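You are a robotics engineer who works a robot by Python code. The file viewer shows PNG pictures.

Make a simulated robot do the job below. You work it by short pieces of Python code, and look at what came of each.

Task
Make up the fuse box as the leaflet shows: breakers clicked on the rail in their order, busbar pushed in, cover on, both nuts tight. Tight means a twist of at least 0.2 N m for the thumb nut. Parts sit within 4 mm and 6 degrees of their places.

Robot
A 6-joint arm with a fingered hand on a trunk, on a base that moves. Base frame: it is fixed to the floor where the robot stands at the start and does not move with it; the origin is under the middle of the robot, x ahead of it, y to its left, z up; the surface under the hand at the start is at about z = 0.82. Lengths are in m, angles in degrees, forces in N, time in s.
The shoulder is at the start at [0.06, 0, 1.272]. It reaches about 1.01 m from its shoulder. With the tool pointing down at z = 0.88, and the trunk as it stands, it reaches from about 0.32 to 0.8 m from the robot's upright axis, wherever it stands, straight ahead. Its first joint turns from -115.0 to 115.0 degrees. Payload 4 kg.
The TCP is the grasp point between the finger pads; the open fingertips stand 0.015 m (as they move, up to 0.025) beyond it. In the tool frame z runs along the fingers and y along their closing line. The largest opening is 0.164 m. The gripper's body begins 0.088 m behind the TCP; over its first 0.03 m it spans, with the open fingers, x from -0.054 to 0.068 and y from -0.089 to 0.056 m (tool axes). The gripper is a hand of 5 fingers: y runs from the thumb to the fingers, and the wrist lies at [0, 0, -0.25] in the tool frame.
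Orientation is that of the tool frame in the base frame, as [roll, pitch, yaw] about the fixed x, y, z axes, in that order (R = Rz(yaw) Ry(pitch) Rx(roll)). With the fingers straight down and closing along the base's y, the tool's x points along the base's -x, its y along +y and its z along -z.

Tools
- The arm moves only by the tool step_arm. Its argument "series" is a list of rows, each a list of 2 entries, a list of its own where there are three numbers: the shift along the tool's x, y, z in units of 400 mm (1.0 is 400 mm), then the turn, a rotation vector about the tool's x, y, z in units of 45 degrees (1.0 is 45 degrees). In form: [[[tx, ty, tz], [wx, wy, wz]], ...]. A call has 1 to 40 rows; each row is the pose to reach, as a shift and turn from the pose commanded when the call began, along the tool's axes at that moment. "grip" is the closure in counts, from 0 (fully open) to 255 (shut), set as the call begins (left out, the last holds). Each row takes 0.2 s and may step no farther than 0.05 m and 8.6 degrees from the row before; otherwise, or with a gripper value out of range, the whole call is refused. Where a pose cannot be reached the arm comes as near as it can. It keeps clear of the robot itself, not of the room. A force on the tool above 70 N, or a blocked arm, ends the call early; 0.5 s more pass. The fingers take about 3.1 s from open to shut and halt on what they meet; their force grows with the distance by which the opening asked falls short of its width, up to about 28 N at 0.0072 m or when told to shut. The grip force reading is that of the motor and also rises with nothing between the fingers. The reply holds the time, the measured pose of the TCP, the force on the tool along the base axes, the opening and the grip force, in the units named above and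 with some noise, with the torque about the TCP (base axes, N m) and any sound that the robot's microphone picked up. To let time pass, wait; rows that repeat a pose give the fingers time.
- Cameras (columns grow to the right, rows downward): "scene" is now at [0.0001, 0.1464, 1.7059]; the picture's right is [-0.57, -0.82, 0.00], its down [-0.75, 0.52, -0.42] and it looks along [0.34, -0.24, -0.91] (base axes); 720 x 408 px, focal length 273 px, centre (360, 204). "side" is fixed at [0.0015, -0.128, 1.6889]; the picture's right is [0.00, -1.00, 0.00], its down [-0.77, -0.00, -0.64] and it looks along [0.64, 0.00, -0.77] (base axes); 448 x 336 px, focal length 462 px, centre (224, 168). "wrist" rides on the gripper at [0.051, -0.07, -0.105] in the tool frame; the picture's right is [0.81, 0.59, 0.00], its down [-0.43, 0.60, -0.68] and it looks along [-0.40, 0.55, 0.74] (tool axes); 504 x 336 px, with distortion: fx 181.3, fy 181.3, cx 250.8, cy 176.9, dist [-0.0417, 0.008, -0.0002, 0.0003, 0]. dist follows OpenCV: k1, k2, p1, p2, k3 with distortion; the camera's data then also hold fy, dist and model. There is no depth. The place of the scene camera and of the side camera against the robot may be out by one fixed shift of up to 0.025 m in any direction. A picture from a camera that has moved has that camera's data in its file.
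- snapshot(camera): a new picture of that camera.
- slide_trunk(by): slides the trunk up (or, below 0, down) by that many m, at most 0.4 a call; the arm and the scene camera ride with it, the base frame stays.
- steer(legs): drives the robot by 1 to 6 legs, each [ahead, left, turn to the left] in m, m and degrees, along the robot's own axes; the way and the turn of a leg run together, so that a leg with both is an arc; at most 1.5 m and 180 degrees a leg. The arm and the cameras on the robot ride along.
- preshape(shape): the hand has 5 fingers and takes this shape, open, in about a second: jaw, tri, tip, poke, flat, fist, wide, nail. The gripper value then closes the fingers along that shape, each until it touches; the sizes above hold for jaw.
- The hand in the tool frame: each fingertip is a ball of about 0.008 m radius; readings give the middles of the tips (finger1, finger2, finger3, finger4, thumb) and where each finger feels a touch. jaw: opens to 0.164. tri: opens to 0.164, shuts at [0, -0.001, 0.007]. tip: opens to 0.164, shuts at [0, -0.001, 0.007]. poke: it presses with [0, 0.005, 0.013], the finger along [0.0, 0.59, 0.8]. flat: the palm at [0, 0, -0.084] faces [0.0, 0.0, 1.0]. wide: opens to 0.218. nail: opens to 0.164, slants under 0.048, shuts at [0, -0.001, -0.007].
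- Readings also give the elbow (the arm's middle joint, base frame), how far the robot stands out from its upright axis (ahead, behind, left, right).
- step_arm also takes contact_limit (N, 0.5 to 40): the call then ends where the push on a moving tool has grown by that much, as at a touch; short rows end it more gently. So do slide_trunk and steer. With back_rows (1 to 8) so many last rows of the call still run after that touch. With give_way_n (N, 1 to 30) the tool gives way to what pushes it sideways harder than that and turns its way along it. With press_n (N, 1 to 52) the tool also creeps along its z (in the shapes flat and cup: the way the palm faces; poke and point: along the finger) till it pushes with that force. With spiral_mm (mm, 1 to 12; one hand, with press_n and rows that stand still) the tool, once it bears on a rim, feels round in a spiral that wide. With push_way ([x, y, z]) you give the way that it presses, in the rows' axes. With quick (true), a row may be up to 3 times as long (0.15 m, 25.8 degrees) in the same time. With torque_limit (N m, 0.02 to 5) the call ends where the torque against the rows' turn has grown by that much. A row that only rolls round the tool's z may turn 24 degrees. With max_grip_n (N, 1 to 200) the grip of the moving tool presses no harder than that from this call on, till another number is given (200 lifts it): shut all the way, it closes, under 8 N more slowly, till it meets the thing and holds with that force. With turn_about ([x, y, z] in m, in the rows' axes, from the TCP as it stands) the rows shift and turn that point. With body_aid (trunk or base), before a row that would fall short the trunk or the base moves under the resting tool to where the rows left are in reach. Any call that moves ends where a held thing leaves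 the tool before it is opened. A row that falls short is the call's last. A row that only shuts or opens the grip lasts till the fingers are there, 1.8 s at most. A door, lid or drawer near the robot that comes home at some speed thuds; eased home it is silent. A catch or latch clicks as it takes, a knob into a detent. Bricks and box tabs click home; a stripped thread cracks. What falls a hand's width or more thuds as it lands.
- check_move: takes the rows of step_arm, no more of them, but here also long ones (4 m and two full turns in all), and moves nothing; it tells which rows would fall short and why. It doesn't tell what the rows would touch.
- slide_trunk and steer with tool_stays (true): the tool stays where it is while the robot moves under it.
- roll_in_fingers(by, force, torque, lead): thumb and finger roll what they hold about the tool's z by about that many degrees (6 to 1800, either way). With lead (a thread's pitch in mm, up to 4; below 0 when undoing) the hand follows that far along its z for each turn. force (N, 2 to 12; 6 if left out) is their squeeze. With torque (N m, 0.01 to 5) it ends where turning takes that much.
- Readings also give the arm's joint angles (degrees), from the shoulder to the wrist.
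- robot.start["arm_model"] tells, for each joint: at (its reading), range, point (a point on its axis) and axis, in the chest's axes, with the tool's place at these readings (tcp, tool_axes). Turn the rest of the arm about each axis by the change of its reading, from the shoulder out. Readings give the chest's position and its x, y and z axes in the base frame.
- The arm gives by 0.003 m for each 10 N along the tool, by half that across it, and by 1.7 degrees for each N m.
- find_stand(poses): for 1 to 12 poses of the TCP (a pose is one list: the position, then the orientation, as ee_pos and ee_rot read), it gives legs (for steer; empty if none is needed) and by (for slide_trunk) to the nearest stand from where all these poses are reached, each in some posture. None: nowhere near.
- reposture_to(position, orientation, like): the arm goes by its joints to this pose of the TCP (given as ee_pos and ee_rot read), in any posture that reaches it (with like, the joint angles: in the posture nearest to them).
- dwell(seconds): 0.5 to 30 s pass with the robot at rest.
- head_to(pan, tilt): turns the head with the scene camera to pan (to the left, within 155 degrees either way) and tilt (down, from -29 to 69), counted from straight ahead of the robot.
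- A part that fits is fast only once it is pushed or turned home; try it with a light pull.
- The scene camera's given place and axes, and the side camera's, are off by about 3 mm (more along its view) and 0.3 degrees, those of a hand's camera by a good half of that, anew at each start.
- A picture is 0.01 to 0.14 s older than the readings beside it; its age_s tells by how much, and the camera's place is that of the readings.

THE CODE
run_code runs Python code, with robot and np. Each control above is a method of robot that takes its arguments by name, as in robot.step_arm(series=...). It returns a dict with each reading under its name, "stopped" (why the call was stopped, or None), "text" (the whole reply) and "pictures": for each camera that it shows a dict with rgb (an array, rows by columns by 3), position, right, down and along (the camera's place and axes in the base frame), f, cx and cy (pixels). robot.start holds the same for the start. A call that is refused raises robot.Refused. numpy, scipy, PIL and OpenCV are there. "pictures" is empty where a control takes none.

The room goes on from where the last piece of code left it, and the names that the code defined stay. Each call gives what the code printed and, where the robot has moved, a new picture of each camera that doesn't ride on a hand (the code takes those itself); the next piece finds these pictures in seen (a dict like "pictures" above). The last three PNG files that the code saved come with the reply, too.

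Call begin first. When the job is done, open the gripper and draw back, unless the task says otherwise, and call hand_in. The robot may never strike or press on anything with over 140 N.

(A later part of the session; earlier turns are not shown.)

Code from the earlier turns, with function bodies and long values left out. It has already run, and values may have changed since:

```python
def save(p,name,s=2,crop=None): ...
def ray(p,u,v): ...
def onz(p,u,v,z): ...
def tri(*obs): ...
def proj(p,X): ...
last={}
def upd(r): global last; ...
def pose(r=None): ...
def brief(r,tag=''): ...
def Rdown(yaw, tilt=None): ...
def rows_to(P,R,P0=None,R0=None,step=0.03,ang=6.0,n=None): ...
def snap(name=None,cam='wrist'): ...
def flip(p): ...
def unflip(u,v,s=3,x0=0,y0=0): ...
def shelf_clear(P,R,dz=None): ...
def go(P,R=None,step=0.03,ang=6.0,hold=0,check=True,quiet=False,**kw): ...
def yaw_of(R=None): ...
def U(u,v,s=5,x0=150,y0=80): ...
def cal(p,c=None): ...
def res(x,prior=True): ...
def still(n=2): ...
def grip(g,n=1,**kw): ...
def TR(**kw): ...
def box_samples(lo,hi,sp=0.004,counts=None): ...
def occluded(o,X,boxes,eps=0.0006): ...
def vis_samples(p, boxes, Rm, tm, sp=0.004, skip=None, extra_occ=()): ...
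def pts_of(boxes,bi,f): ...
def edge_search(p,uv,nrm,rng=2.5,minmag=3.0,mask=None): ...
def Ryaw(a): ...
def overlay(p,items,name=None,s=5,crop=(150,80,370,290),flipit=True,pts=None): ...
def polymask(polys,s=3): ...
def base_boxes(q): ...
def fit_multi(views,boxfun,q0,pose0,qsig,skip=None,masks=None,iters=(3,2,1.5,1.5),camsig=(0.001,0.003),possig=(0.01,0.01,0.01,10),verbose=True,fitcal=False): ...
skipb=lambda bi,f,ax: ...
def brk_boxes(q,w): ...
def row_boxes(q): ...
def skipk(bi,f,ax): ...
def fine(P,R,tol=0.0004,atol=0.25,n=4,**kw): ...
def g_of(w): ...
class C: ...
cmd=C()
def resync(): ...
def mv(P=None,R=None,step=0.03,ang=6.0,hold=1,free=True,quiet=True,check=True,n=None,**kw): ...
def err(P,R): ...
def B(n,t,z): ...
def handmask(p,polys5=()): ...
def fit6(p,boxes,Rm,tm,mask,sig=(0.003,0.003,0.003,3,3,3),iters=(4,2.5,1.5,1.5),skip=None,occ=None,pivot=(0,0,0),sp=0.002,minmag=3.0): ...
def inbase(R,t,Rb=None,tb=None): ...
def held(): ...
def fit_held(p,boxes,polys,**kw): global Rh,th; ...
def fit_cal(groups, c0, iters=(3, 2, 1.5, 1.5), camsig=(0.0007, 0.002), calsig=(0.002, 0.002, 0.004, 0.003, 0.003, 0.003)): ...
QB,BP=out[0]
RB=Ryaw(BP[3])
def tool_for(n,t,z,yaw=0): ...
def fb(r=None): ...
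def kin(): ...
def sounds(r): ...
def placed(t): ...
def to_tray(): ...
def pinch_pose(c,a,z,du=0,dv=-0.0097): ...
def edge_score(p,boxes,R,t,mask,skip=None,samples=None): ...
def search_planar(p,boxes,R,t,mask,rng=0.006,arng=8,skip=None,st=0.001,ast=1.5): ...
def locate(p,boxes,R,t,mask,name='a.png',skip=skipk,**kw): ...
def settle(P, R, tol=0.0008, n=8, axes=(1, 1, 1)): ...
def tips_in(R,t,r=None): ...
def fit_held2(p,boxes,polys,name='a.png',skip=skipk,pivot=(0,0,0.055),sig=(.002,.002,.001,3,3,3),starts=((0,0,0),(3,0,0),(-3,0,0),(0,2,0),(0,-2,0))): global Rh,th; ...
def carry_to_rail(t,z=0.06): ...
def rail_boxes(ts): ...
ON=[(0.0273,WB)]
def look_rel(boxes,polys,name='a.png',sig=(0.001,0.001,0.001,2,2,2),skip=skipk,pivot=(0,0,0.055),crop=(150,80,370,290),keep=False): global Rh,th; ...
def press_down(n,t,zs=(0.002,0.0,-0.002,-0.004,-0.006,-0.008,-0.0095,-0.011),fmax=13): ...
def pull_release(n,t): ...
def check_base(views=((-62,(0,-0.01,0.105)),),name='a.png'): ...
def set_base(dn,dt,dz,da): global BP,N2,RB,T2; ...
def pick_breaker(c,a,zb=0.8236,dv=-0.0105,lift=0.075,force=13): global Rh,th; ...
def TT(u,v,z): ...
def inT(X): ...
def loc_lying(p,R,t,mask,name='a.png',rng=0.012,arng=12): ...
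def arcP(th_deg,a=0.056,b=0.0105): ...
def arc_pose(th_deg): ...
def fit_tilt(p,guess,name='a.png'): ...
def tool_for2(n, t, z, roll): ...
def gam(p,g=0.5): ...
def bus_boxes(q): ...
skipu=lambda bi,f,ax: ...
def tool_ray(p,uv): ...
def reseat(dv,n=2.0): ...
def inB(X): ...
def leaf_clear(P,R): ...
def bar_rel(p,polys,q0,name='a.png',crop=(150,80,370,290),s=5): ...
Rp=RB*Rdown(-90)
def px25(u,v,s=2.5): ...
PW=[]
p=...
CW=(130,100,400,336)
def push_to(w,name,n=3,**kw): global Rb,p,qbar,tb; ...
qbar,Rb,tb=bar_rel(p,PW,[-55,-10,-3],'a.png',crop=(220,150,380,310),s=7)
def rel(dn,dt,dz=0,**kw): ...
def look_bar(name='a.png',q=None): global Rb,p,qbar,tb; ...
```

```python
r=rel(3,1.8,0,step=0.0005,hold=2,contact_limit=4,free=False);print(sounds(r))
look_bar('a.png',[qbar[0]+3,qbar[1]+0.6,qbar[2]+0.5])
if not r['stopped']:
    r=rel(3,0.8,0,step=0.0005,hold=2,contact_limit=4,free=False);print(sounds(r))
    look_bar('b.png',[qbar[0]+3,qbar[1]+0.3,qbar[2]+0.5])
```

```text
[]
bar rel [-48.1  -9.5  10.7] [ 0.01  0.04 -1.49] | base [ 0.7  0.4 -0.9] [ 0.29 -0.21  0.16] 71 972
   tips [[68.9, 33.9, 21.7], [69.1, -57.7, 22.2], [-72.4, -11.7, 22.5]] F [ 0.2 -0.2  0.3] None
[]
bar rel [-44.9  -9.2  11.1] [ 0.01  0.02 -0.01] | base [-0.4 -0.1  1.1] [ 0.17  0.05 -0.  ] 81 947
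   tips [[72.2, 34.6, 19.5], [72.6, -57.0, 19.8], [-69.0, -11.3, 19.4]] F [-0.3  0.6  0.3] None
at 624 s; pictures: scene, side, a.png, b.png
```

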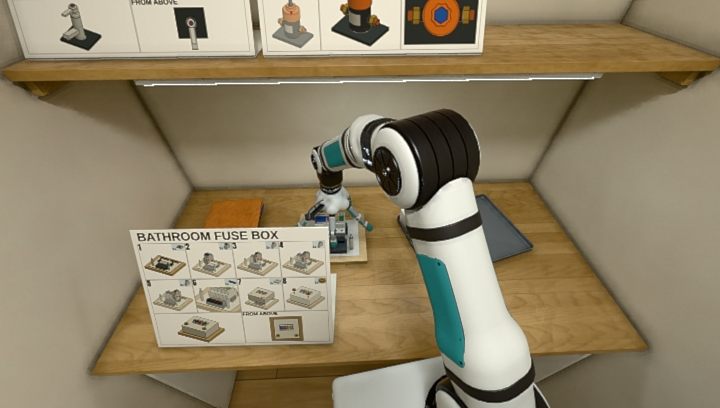

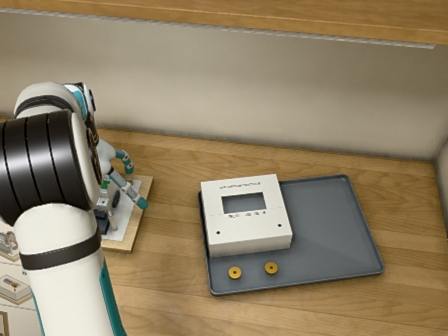

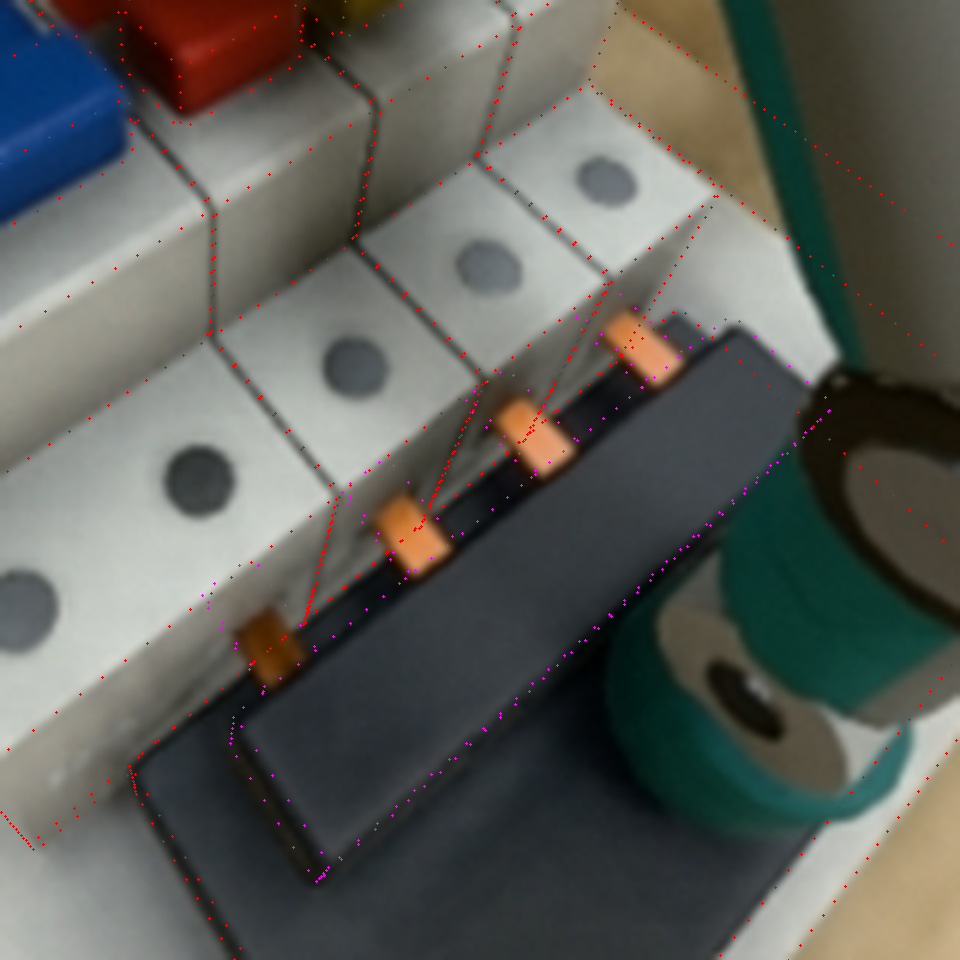

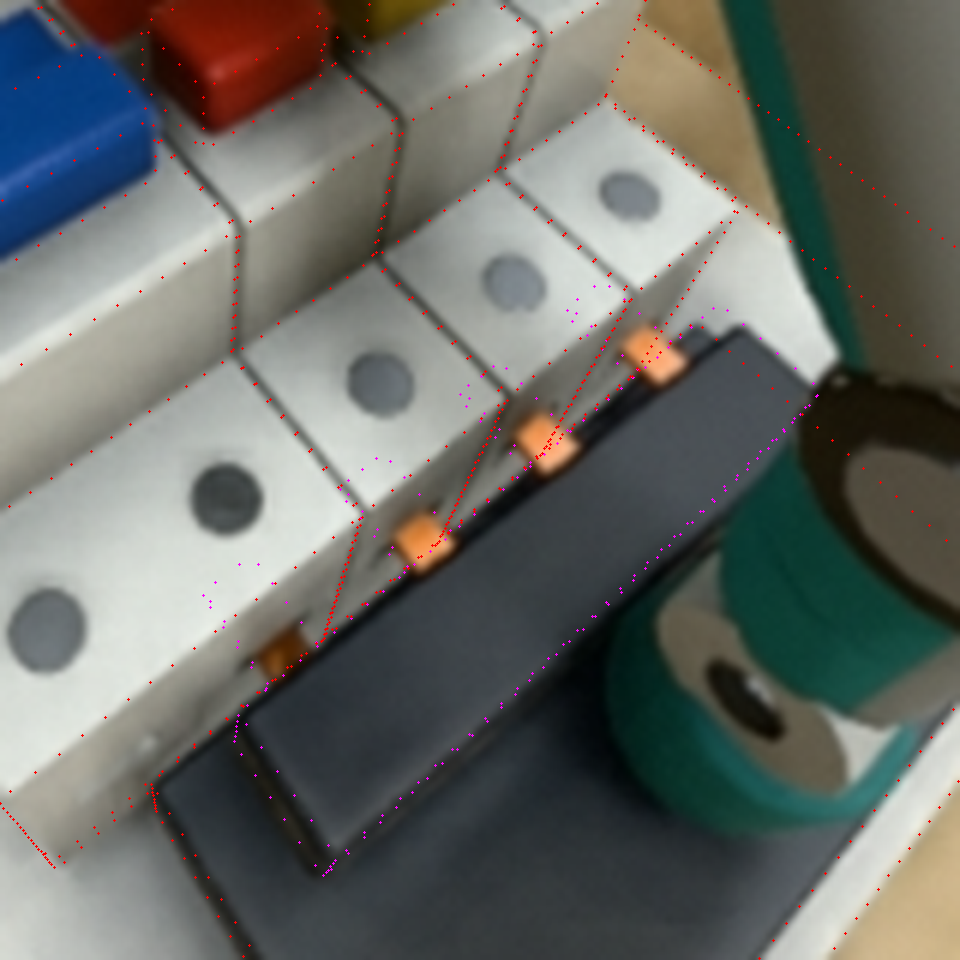

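```python
r=rel(7,1.0,0,step=0.0005,hold=2,contact_limit=5,free=False);print(sounds(r),fb(r))
r=upd(robot.step_arm(series=still(3)));print(sounds(r),fb(r))
look_bar('a.png',[-42,-9.2,0])
```

```text
[] [-1.9 -0.  -0.7]
[] [-1.9 -0.1 -0.3]
bar rel [-40.6  -8.7  11.1] [-0.    0.06  1.58] | base [ 0.2  0.2 -0.1] [ 0.12 -0.    0.14] 36 913
   tips [[79.2, 35.9, 23.3], [78.8, -55.7, 22.1], [-63.4, -9.5, 21.6]] F [-1.9 -0.1 -0.3] [None, None, None, None, [0.0, -0.0718, 0.0061]]
at 629 s; pictures: scene, side, a.png
```

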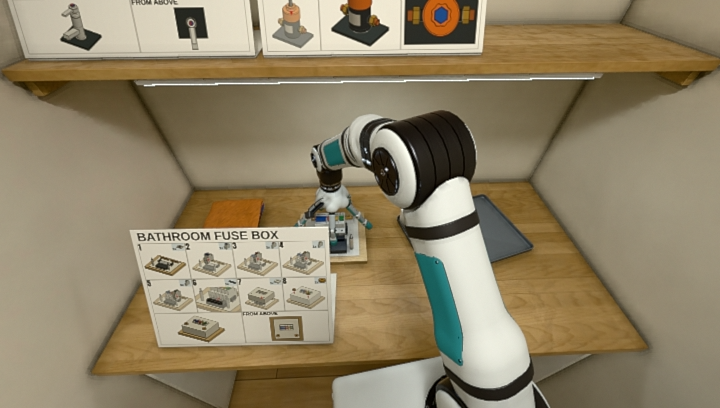

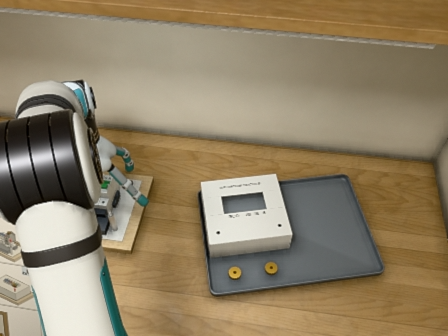

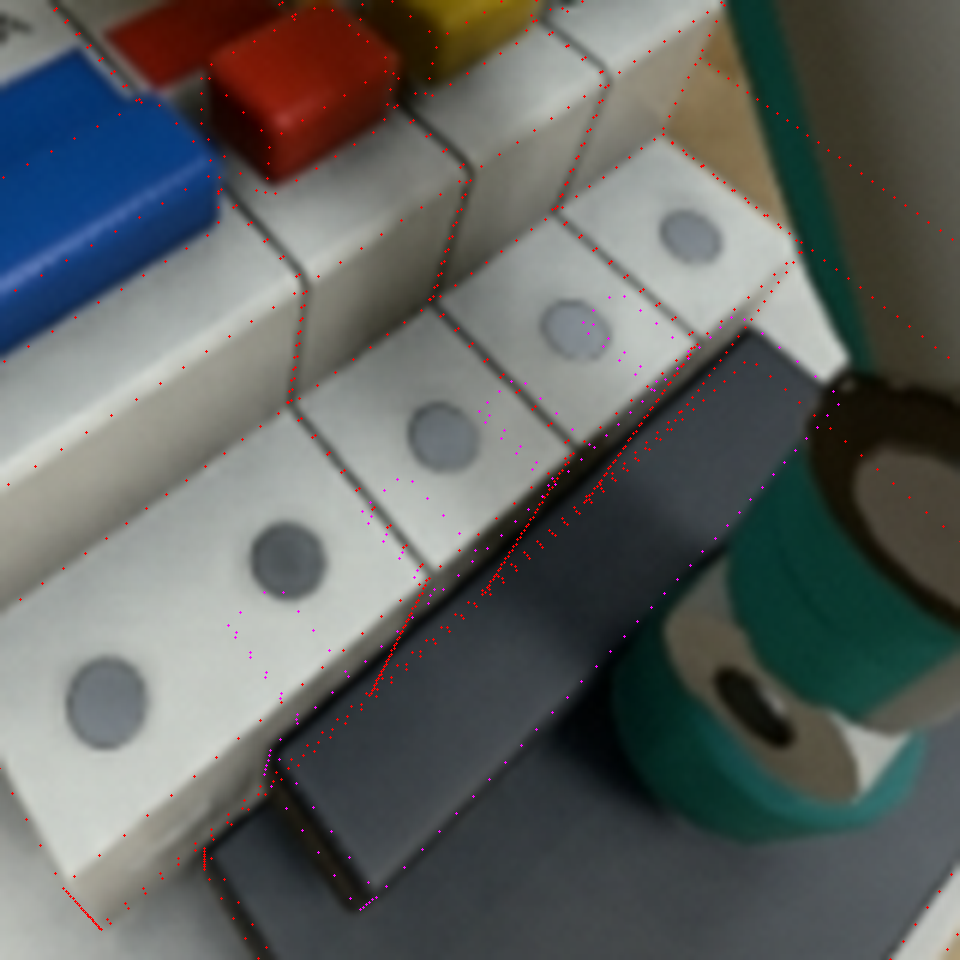

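```python
for i in range(5):
    r=rel(1.5,0,0,step=0.0005,hold=3,free=False,contact_limit=8);print(sounds(r),fb(r),inB(pose()[0]).round(1),tips_in(RB,BP[:3])[4])
    if sounds(r) or abs(fb(r)[0])>7.5: break
look_bar('a.png',[-41,-9,0])
```

```text
[] [-4.4 -0.3  0.3] [ 16.7 -10.3  28.2] [-62.2 -10.   21.4]
[] [-6.9  0.3  0.1] [ 18.9 -10.5  27.1] [-60.3 -10.6  21.5]
[] [-8.7  0.7 -0.3] [ 18.7 -10.5  27.6] [-60.4 -10.8  20.9]
bar rel [-40.5  -8.5  11. ] [0.01 0.08 1.44] | base [0.4 1.  0.3] [ 0.12 -0.19  0.09] 31 938
   tips [[81.5, 34.8, 20.7], [81.6, -56.8, 19.8], [-60.7, -11.6, 20.8]] F [-8.7  0.7 -0.3] [None, None, None, None, [0.0003, -0.0733, 0.0046]]
at 633 s; pictures: scene, side, a.png
```

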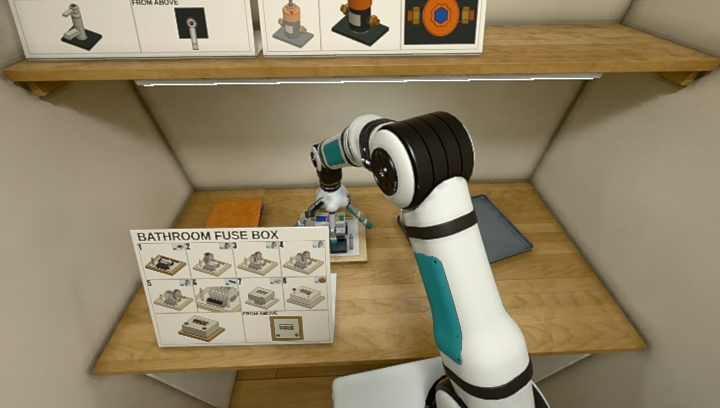

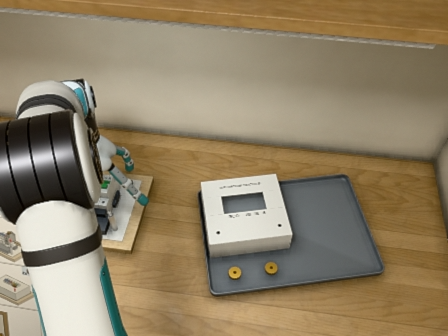

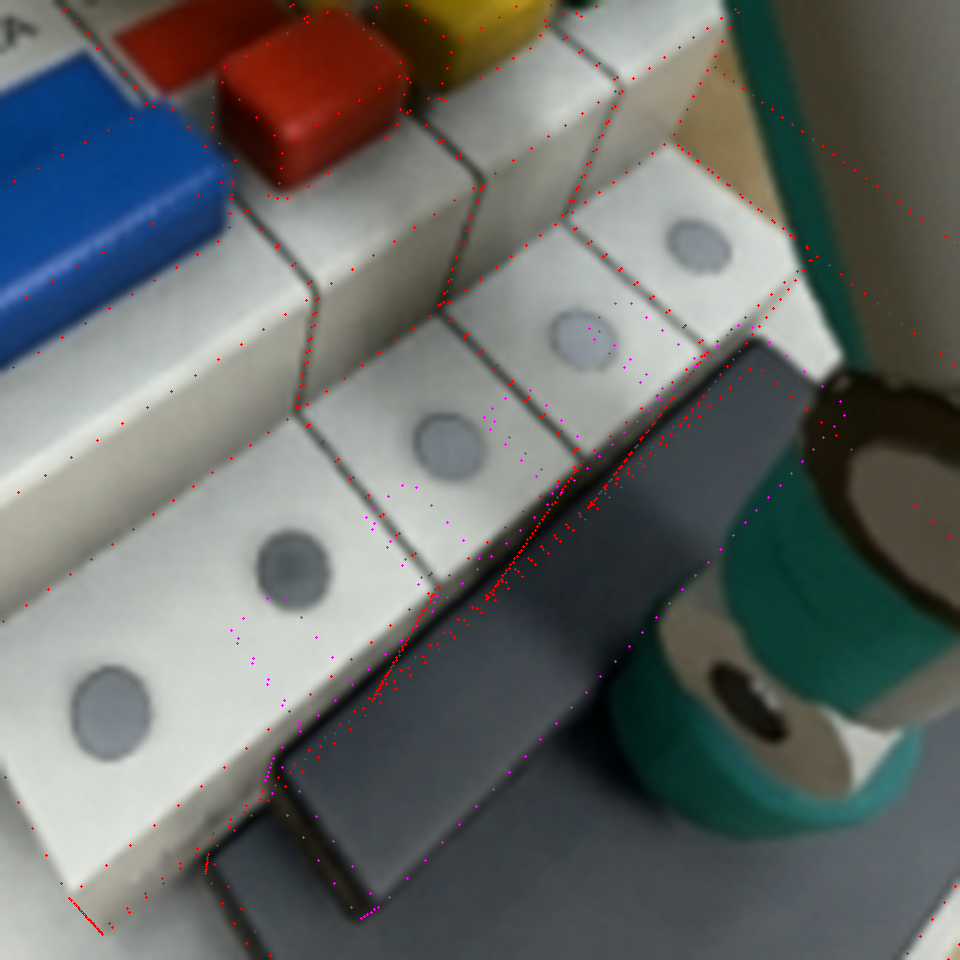

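```python
f0=8.7
for i in range(6):
    r=rel(1.5,0,0,step=0.0005,hold=3,free=False,contact_limit=8);f=-fb(r)[0];print(sounds(r),fb(r),inB(pose()[0]).round(1),tips_in(RB,BP[:3])[4],r.get('touch'))
    if sounds(r) or f>17 or f<f0+0.3: break
    f0=f
look_bar('a.png',[-41,-9,0])
```

```text
[] [-11.8   0.8   0.1] [ 18.1 -10.2  26.7] [-61.4 -10.2  21. ] [None, None, None, None, [-0.0001, -0.0742, 0.0037]]
[] [-12.1   0.4   0.9] [ 19.5 -10.6  27.3] [-58.6 -10.9  21.5] [None, None, None, None, [0.0001, -0.073, 0.0056]]
bar rel [-37.  -11.9  11.1] [-0.    0.06  1.11] | base [ 0.1  0.1 -0. ] [ 0.21 -0.09  0.26] 24 593
   tips [[82.8, 35.2, 20.6], [82.4, -56.4, 19.8], [-58.8, -10.7, 21.7]] F [-12.1   0.4   0.9] [None, None, None, None, [0.0001, -0.073, 0.0056]]
at 636 s; pictures: scene, side, a.png
```

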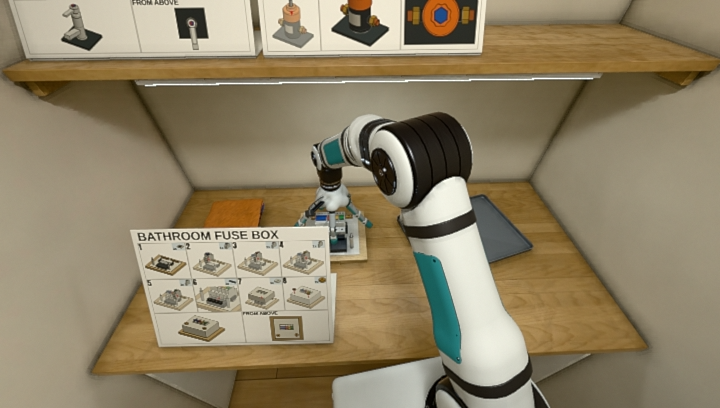

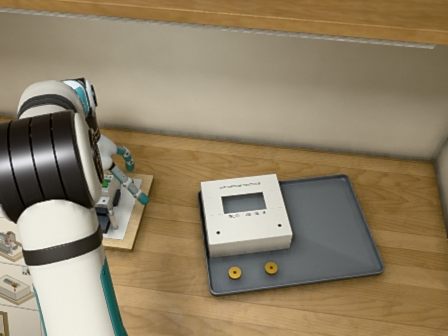

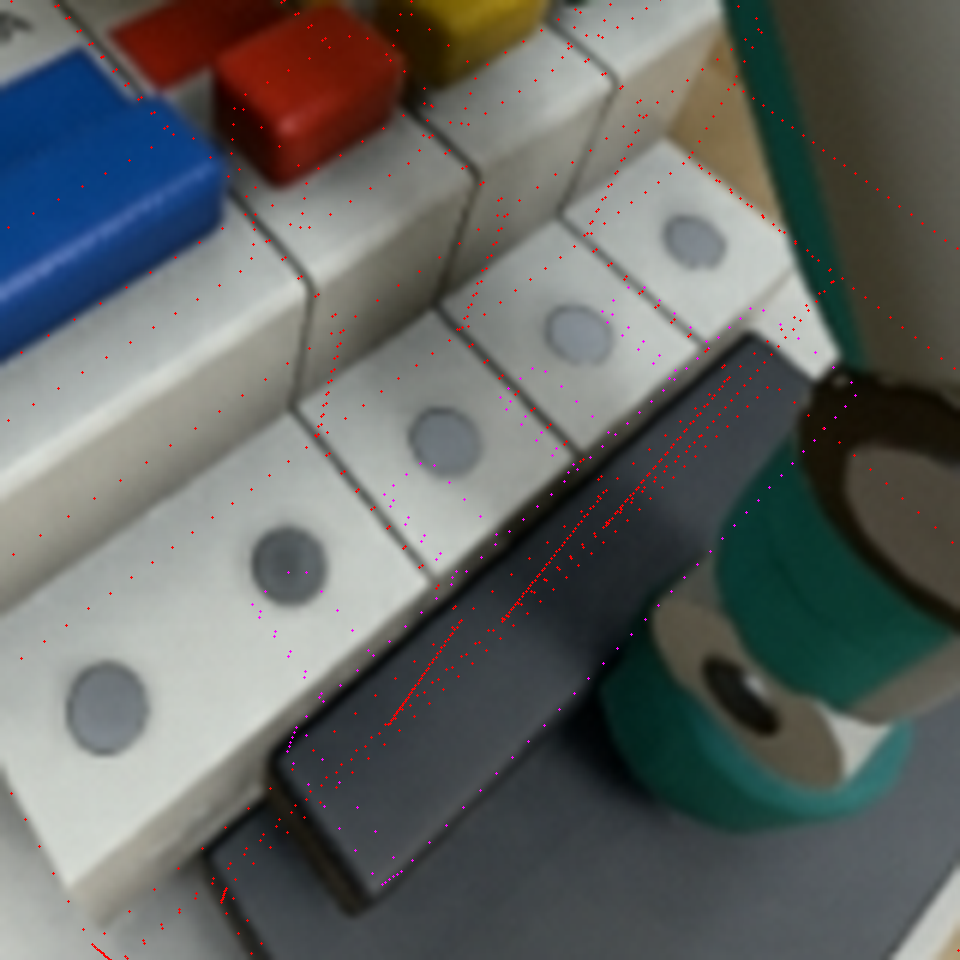

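```python
rel(-15,1,0,step=0.002,hold=2)
p=snap();m=handmask(p,PW);allb=base_boxes(QB)+rail_boxes(ON)
sk=lambda bi,f,ax: skipb(bi,f,ax) if bi<6 else skipk(bi-6,f,ax)
R1,t1=search_planar(p,allb,RB,BP[:3]+RB.apply([0.003,0,0]),m,skip=sk,rng=0.003,arng=1.5)
Rb,tb,nb=fit6(p,allb,R1,t1,m,sig=(.001,.001,.001,.2,.2,.5),skip=sk,iters=(2.5,1.5,1.5));print(inbase(Rb,tb),nb)
overlay(cal(p),[(allb,Rb,tb,(255,0,0))],'a.png',crop=CW,s=4)
save(p['rgb'][::-1,::-1],'b.png',7,(220,150,380,310))
```

```text
(array([3.2, 1.2, 1.1]), array([ 0.03, -0.05,  0.33])) 1008
at 638 s; pictures: scene, side, a.png, b.png
```

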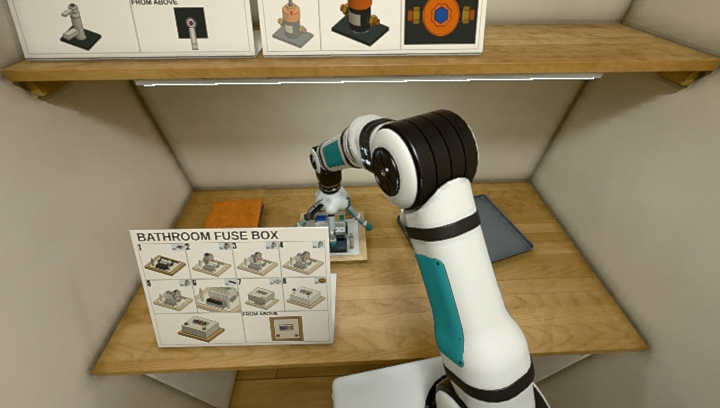

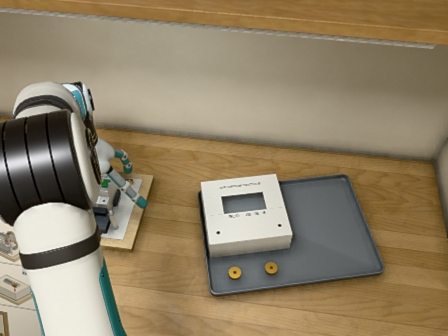

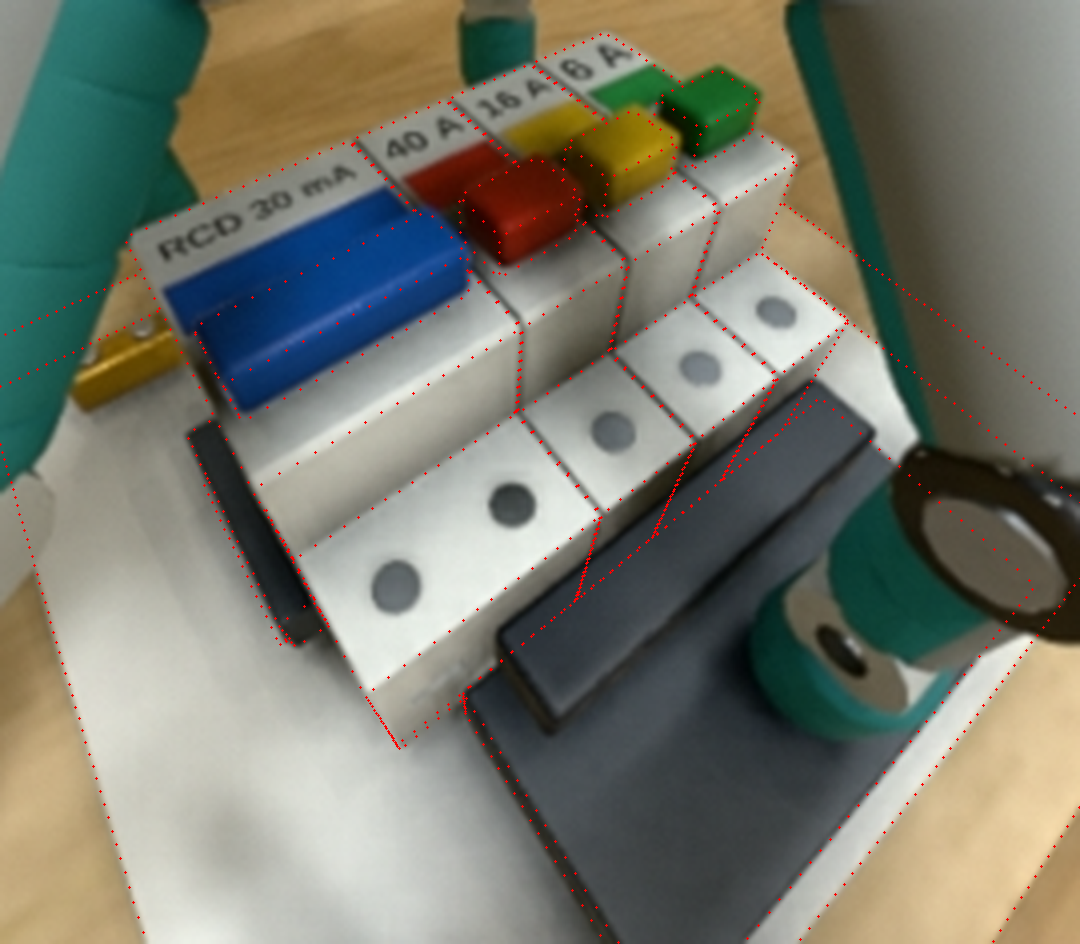

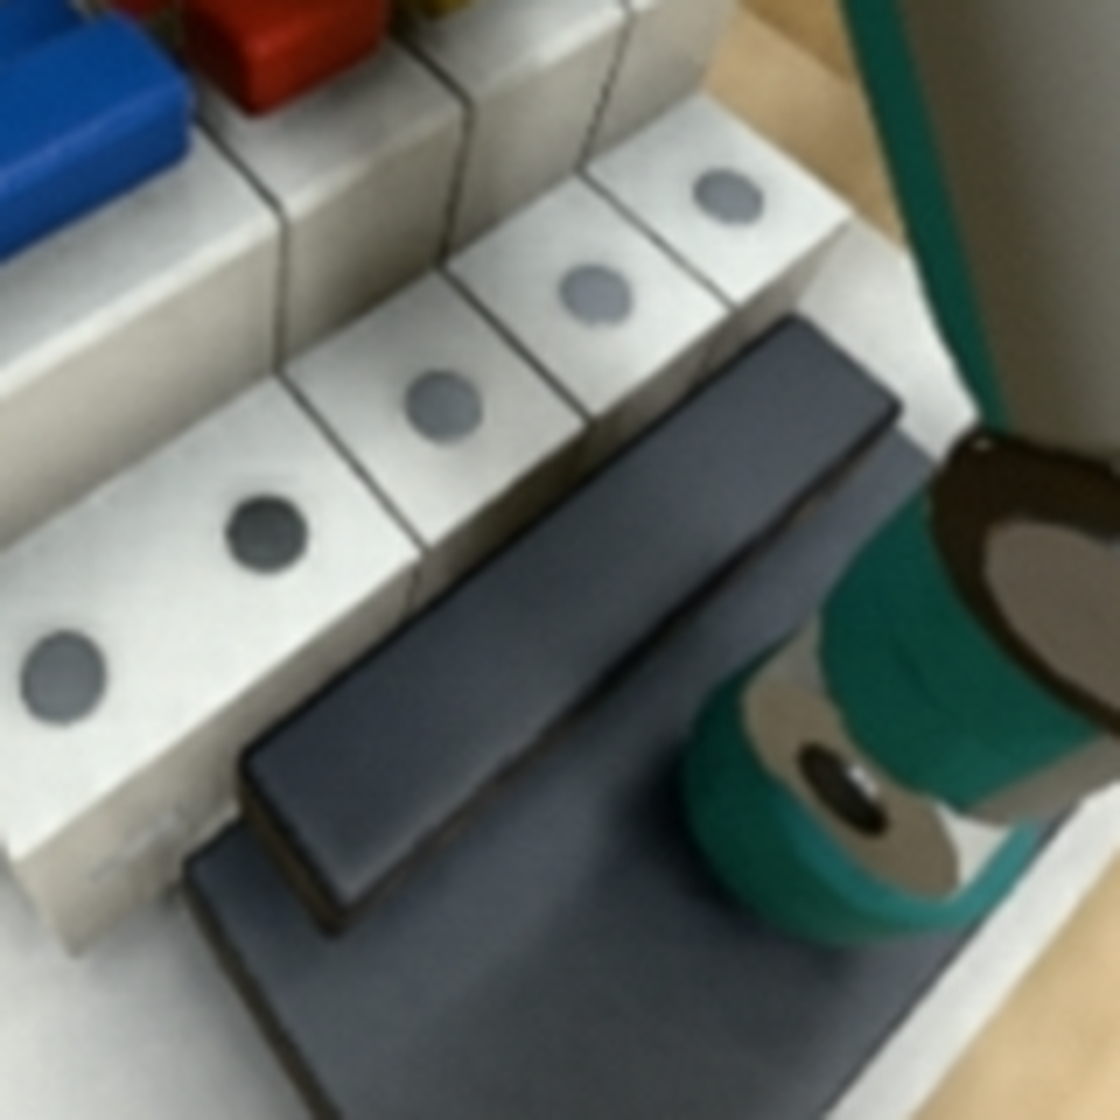

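```python
set_base(0.0028,0.0008,0,0.25)
p_before=p
print(tips_in(RB,BP[:3])[4])
rel(0,0,15,step=0.003,hold=1)
tp=tips_in(RB,BP[:3])[4];print(tp)
rel(-51.0-tp[0],-9-tp[1],0,step=0.003,hold=3);print(tips_in(RB,BP[:3])[4],fb(last),last.get('touch'))
r=upd(robot.step_arm(series=still(8),press_n=4));resync();print(tips_in(RB,BP[:3])[4],fb(last),last.get('touch'))
pa=snap();save(pa['rgb'][::-1,::-1],'a.png',5,(200,130,420,336))
for i in range(3):
    r=rel(-1.3,0,0,step=0.0005,hold=3,free=False);print(tips_in(RB,BP[:3])[4],fb(last),last.get('touch'),sounds(r))
pb=snap();save(pb['rgb'][::-1,::-1],'b.png',5,(200,130,420,336))
```

```text
[-69.9  -9.2  21.9]
[-71.3 -10.2  36.9]
[-52.3  -7.7  37.8] [-0.  -0.   0.1] None
[-51.8  -8.1  31.7] [0.2 0.  2.1] [None, None, None, None, [-0.0006, -0.0777, 0.013]]
[-50.9  -6.9  32.4] [ 0.2 -0.3  3.8] [None, None, None, None, [-0.0004, -0.0769, 0.0126]] []
[-52.4  -7.2  32.9] [1.2 0.2 4.4] [None, None, None, None, [0.0003, -0.0768, 0.0123]] []
[-55.   -8.   34.5] [ 0.9 -0.1  3.4] [None, None, None, None, [-0.0006, -0.0781, 0.0133]] []
at 648 s; pictures: scene, side, a.png, b.png
```

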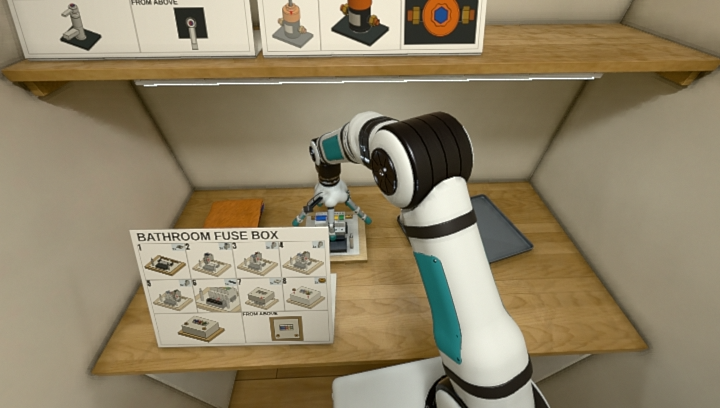

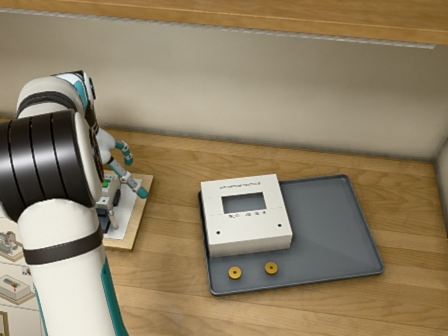

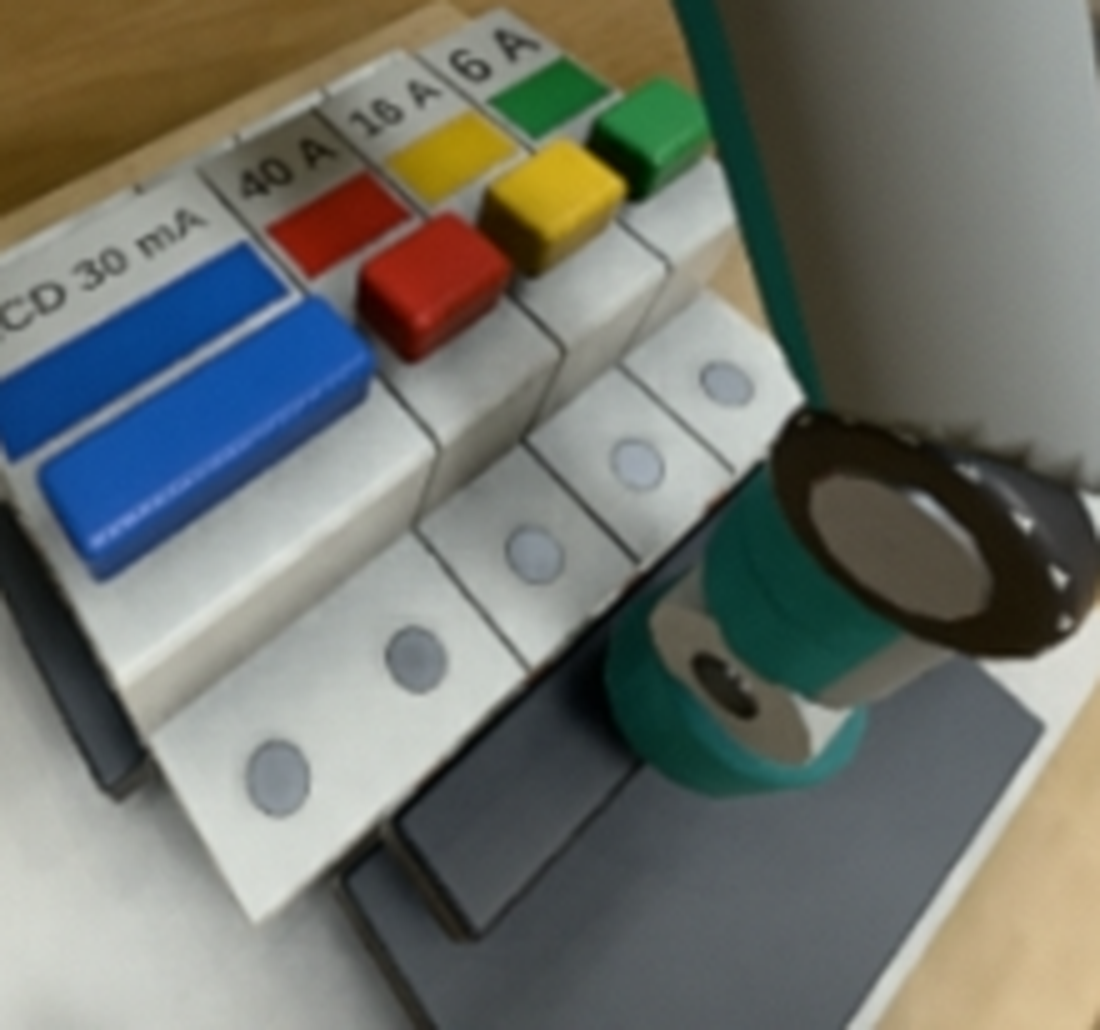

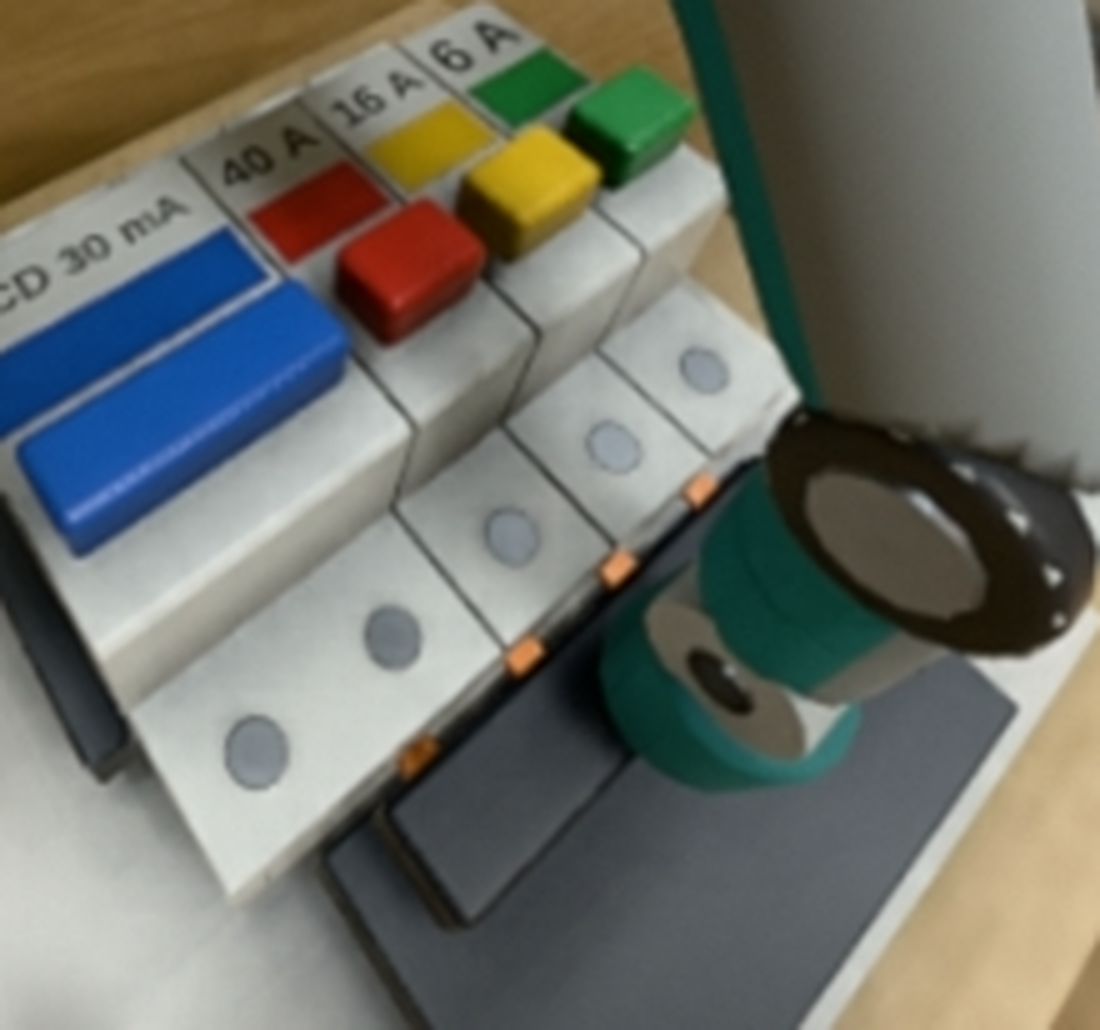

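```python
r=rel(4.0,-0.5,0,step=0.0005,hold=2,free=False);print(tips_in(RB,BP[:3])[4],fb(last),sounds(r))
rel(0,0,6,step=0.002,hold=1,free=False)
mv(B(-0.0008,-0.0065,0.046),Rp.__class__.from_rotvec([0,0,0])*RB*Rdown(-90),step=0.004,hold=1);Rp=RB*Rdown(-90)
mv(B(-0.0008,-0.0065,0.0285),Rp,step=0.003,hold=3)
print(tips_in(RB,BP[:3]),fb(last),last.get('touch'),last['gripper_width'])
look_bar('a.png',[-41.5,-9,0])
```

```text
[-50.7  -8.8  33.4] [-0.5  0.   3.2] []
[[ -36.8  107.7   41.5]
 [  62.3   40.4   25.3]
 [  62.   -51.2   23.4]
 [ -37.7 -116.2   39.2]
 [ -78.9   -5.8   23.7]] [ 0.1  0.2 -0.1] None 0.1393
bar rel [-39.   -9.1  11. ] [0.   0.04 0.46] | base [ 0.2 -0.6  1.4] [-0.09 -0.    0.  ] 50 869
   tips [[62.2, 40.9, 23.9], [61.9, -50.7, 22.0], [-79.0, -5.3, 22.3]] F [ 0.1  0.2 -0.1] None
at 655 s; pictures: scene, side, a.png
```

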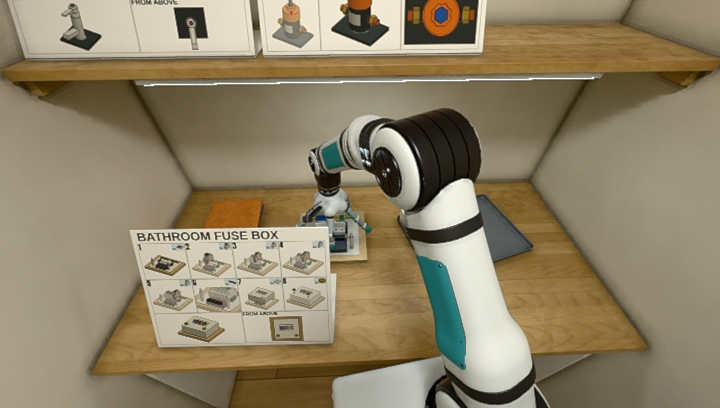

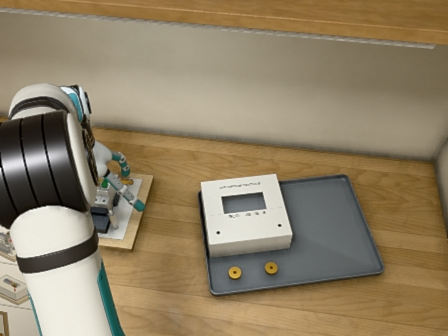

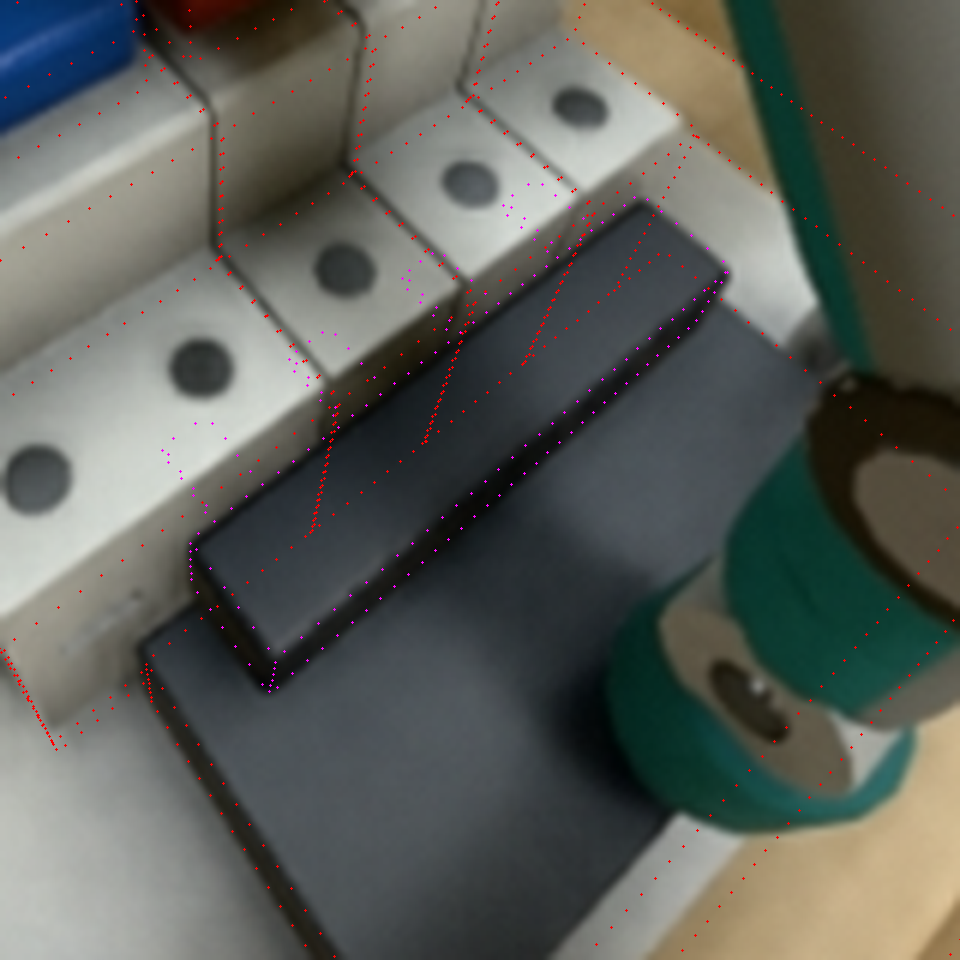

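```python
rel(1.5,0,-1.5,step=0.001,hold=2)
def sq(w,f,n=4):
    r=grip(g_of(w),n,max_grip_n=f);print('w',r['gripper_width'],'ff',r['finger_force'],'F',fb(r),r.get('touch'),sounds(r),r['stopped']);return r
sq(0.118,5)
print(tips_in(RB,BP[:3]))
sq(0.095,5,6)
print(tips_in(RB,BP[:3]))
for f in (10,14,18):
    r=sq(0.09,f,6)
    if sounds(r): break
print(tips_in(RB,BP[:3]))
p=snap();save(p['rgb'][::-1,::-1],'a.png',4,CW)
```

```text
w 0.1174 ff 0.1 F [-0.  -0.1  0.2] None [] None
[[ -35.5  106.4   39.1]
 [  54.8   32.3   20.9]
 [  54.6  -45.9   22.2]
 [ -35.6 -117.6   35.8]
 [ -66.4   -7.    20.3]]
w 0.1029 ff 5.0 F [0.9 0.  0.6] [None, [0.0334, 0.0401, 0.007], [-0.0334, 0.04, 0.0066], None, [0.0, -0.0583, 0.0083]] [] None
[[ -30.    87.5   24.8]
 [  46.6   25.8   20.2]
 [  47.1  -40.7   20.5]
 [ -32.2 -105.    26.1]
 [ -61.3   -6.5   20.8]]
w 0.1094 ff 9.8 F [1.9 0.2 0.8] [None, [0.0331, 0.0406, 0.0065], [-0.0327, 0.0396, 0.0069], None, [-0.0007, -0.0592, 0.0091]] [] None
w 0.1083 ff 13.6 F [2.7 0.  1.2] [None, [0.0333, 0.0388, 0.006], [-0.0332, 0.0404, 0.0063], None, [-0.0008, -0.0589, 0.0093]] [] None
w 0.1071 ff 17.7 F [ 3.  -0.1  1. ] [None, [0.0317, 0.0395, 0.0066], [-0.0327, 0.0405, 0.0063], None, [-0.0005, -0.0583, 0.0079]] [] None
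[[-28.6  81.9  22.8]
 [ 46.   25.5  22.1]
 [ 45.6 -38.8  21.3]
 [-27.7 -95.7  22.5]
 [-61.   -6.7  21.3]]
at 674 s; pictures: scene, side, a.png
```

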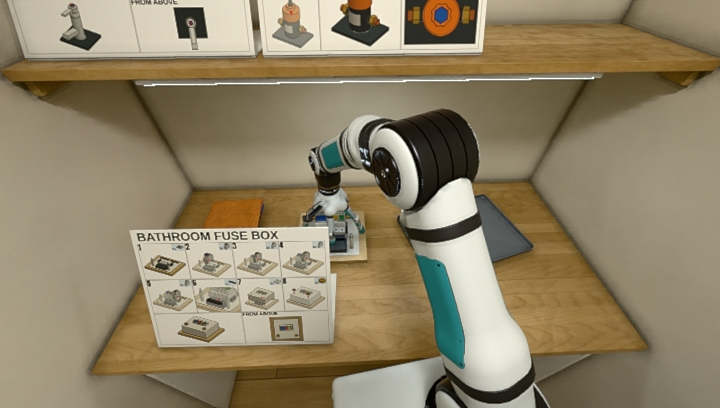

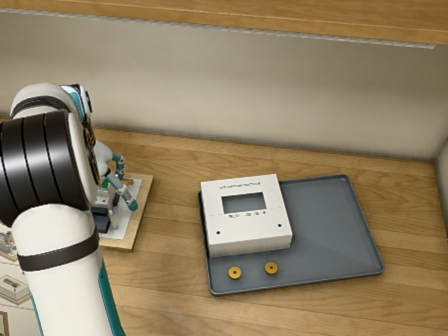

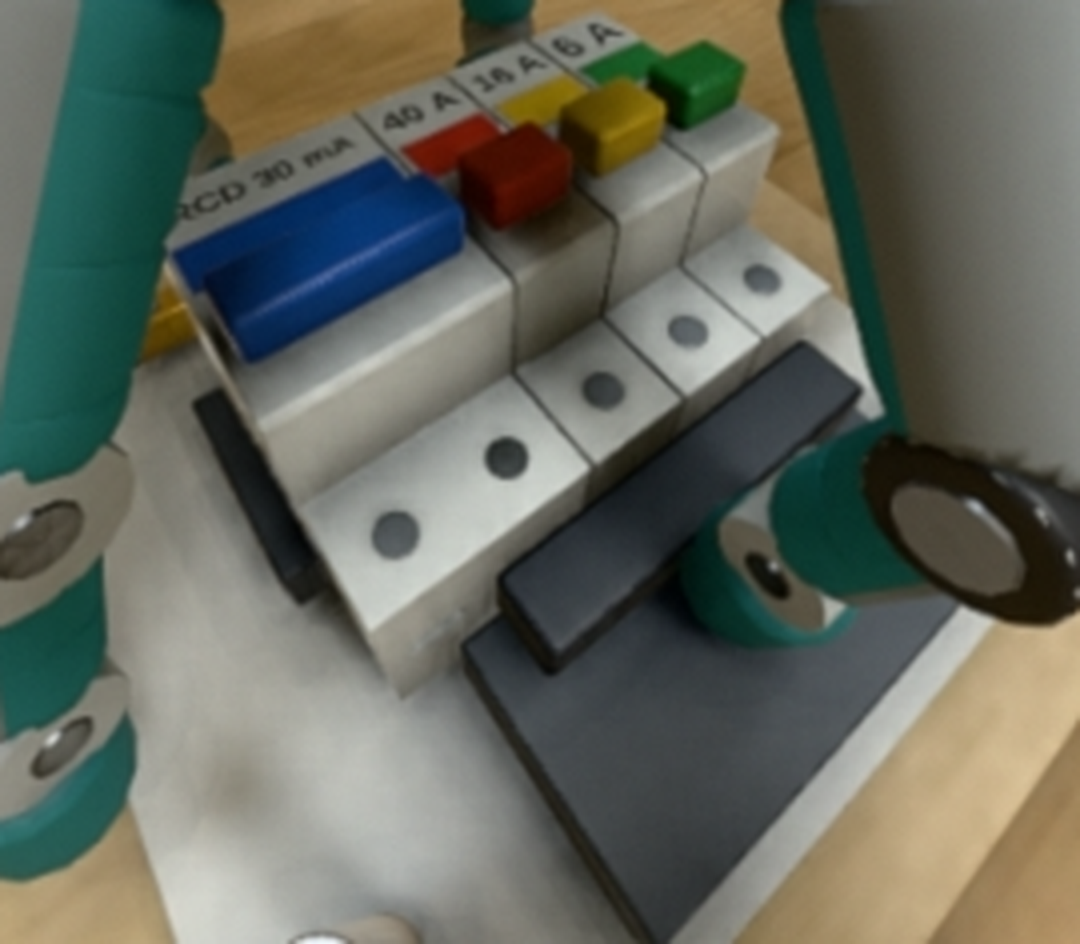

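```python
for f in (23,30):
    r=sq(0.085,f,6)
    if sounds(r): break
print(r['text'])
p=snap();save(p['rgb'][::-1,::-1],'a.png',4,CW)
```

```text
w 0.1052 ff 22.8 F [3.2 0.  0.6] [None, [0.0326, 0.0394, 0.0064], [-0.0336, 0.0391, 0.0067], None, [-0.0001, -0.0571, 0.0069]] [] None
w 0.1037 ff 27.6 F [3.5 0.2 0.5] [None, [0.0319, 0.0385, 0.0072], [-0.0318, 0.0393, 0.0058], None, [-0.0007, -0.0568, 0.0071]] [] None
clock: 683.7
ee_pos: [0.6058, 0.1715, 0.8747]
ee_rot: [180.0, -0.1, 82.2]
ft_force: [3.7, -1.1, 0.2]
mean force: [3.47, -0.26, 0.5]
ft_torque: [0.05, 0.11, 0.02]
gripper_width: 0.1037
finger_force: 27.6
shape: tri
fingertips: [[0.0888, -0.0289, 0.0056], [0.0319, 0.0446, 0.007], [-0.0315, 0.0444, 0.0063], [-0.089, -0.0286, 0.0053], [-0.0003, -0.0608, 0.0075]]
touch: [-, [0.0319, 0.0385, 0.0072], [-0.0318, 0.0393, 0.0058], -, [-0.0007, -0.0568, 0.0071]]
joint angles: [-17.3, 33.5, 0.0, 94.7, 0.2, 51.5, 25.1]
elbow: [0.2792, 0.067, 1.3443]
joints allow a turn about the tool's z of: [140.0, -190.0]
trunk travel left (down, up): [-0.601, 0.389]
robot x, y, heading: [0.0011, 0.0008, -0.2]
stands out: [0.685, 0.308, 0.308, 0.308]
chest position: [0.0023, 0.0011, 1.0731]
chest axes: [[1.0, 0.0, -0.002], [0.0, 1.0, -0.0014], [0.002, 0.0014, 1.0]]
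head pan, tilt: [-10.0, 44.9]
at 684 s; pictures: scene, side, a.png
```

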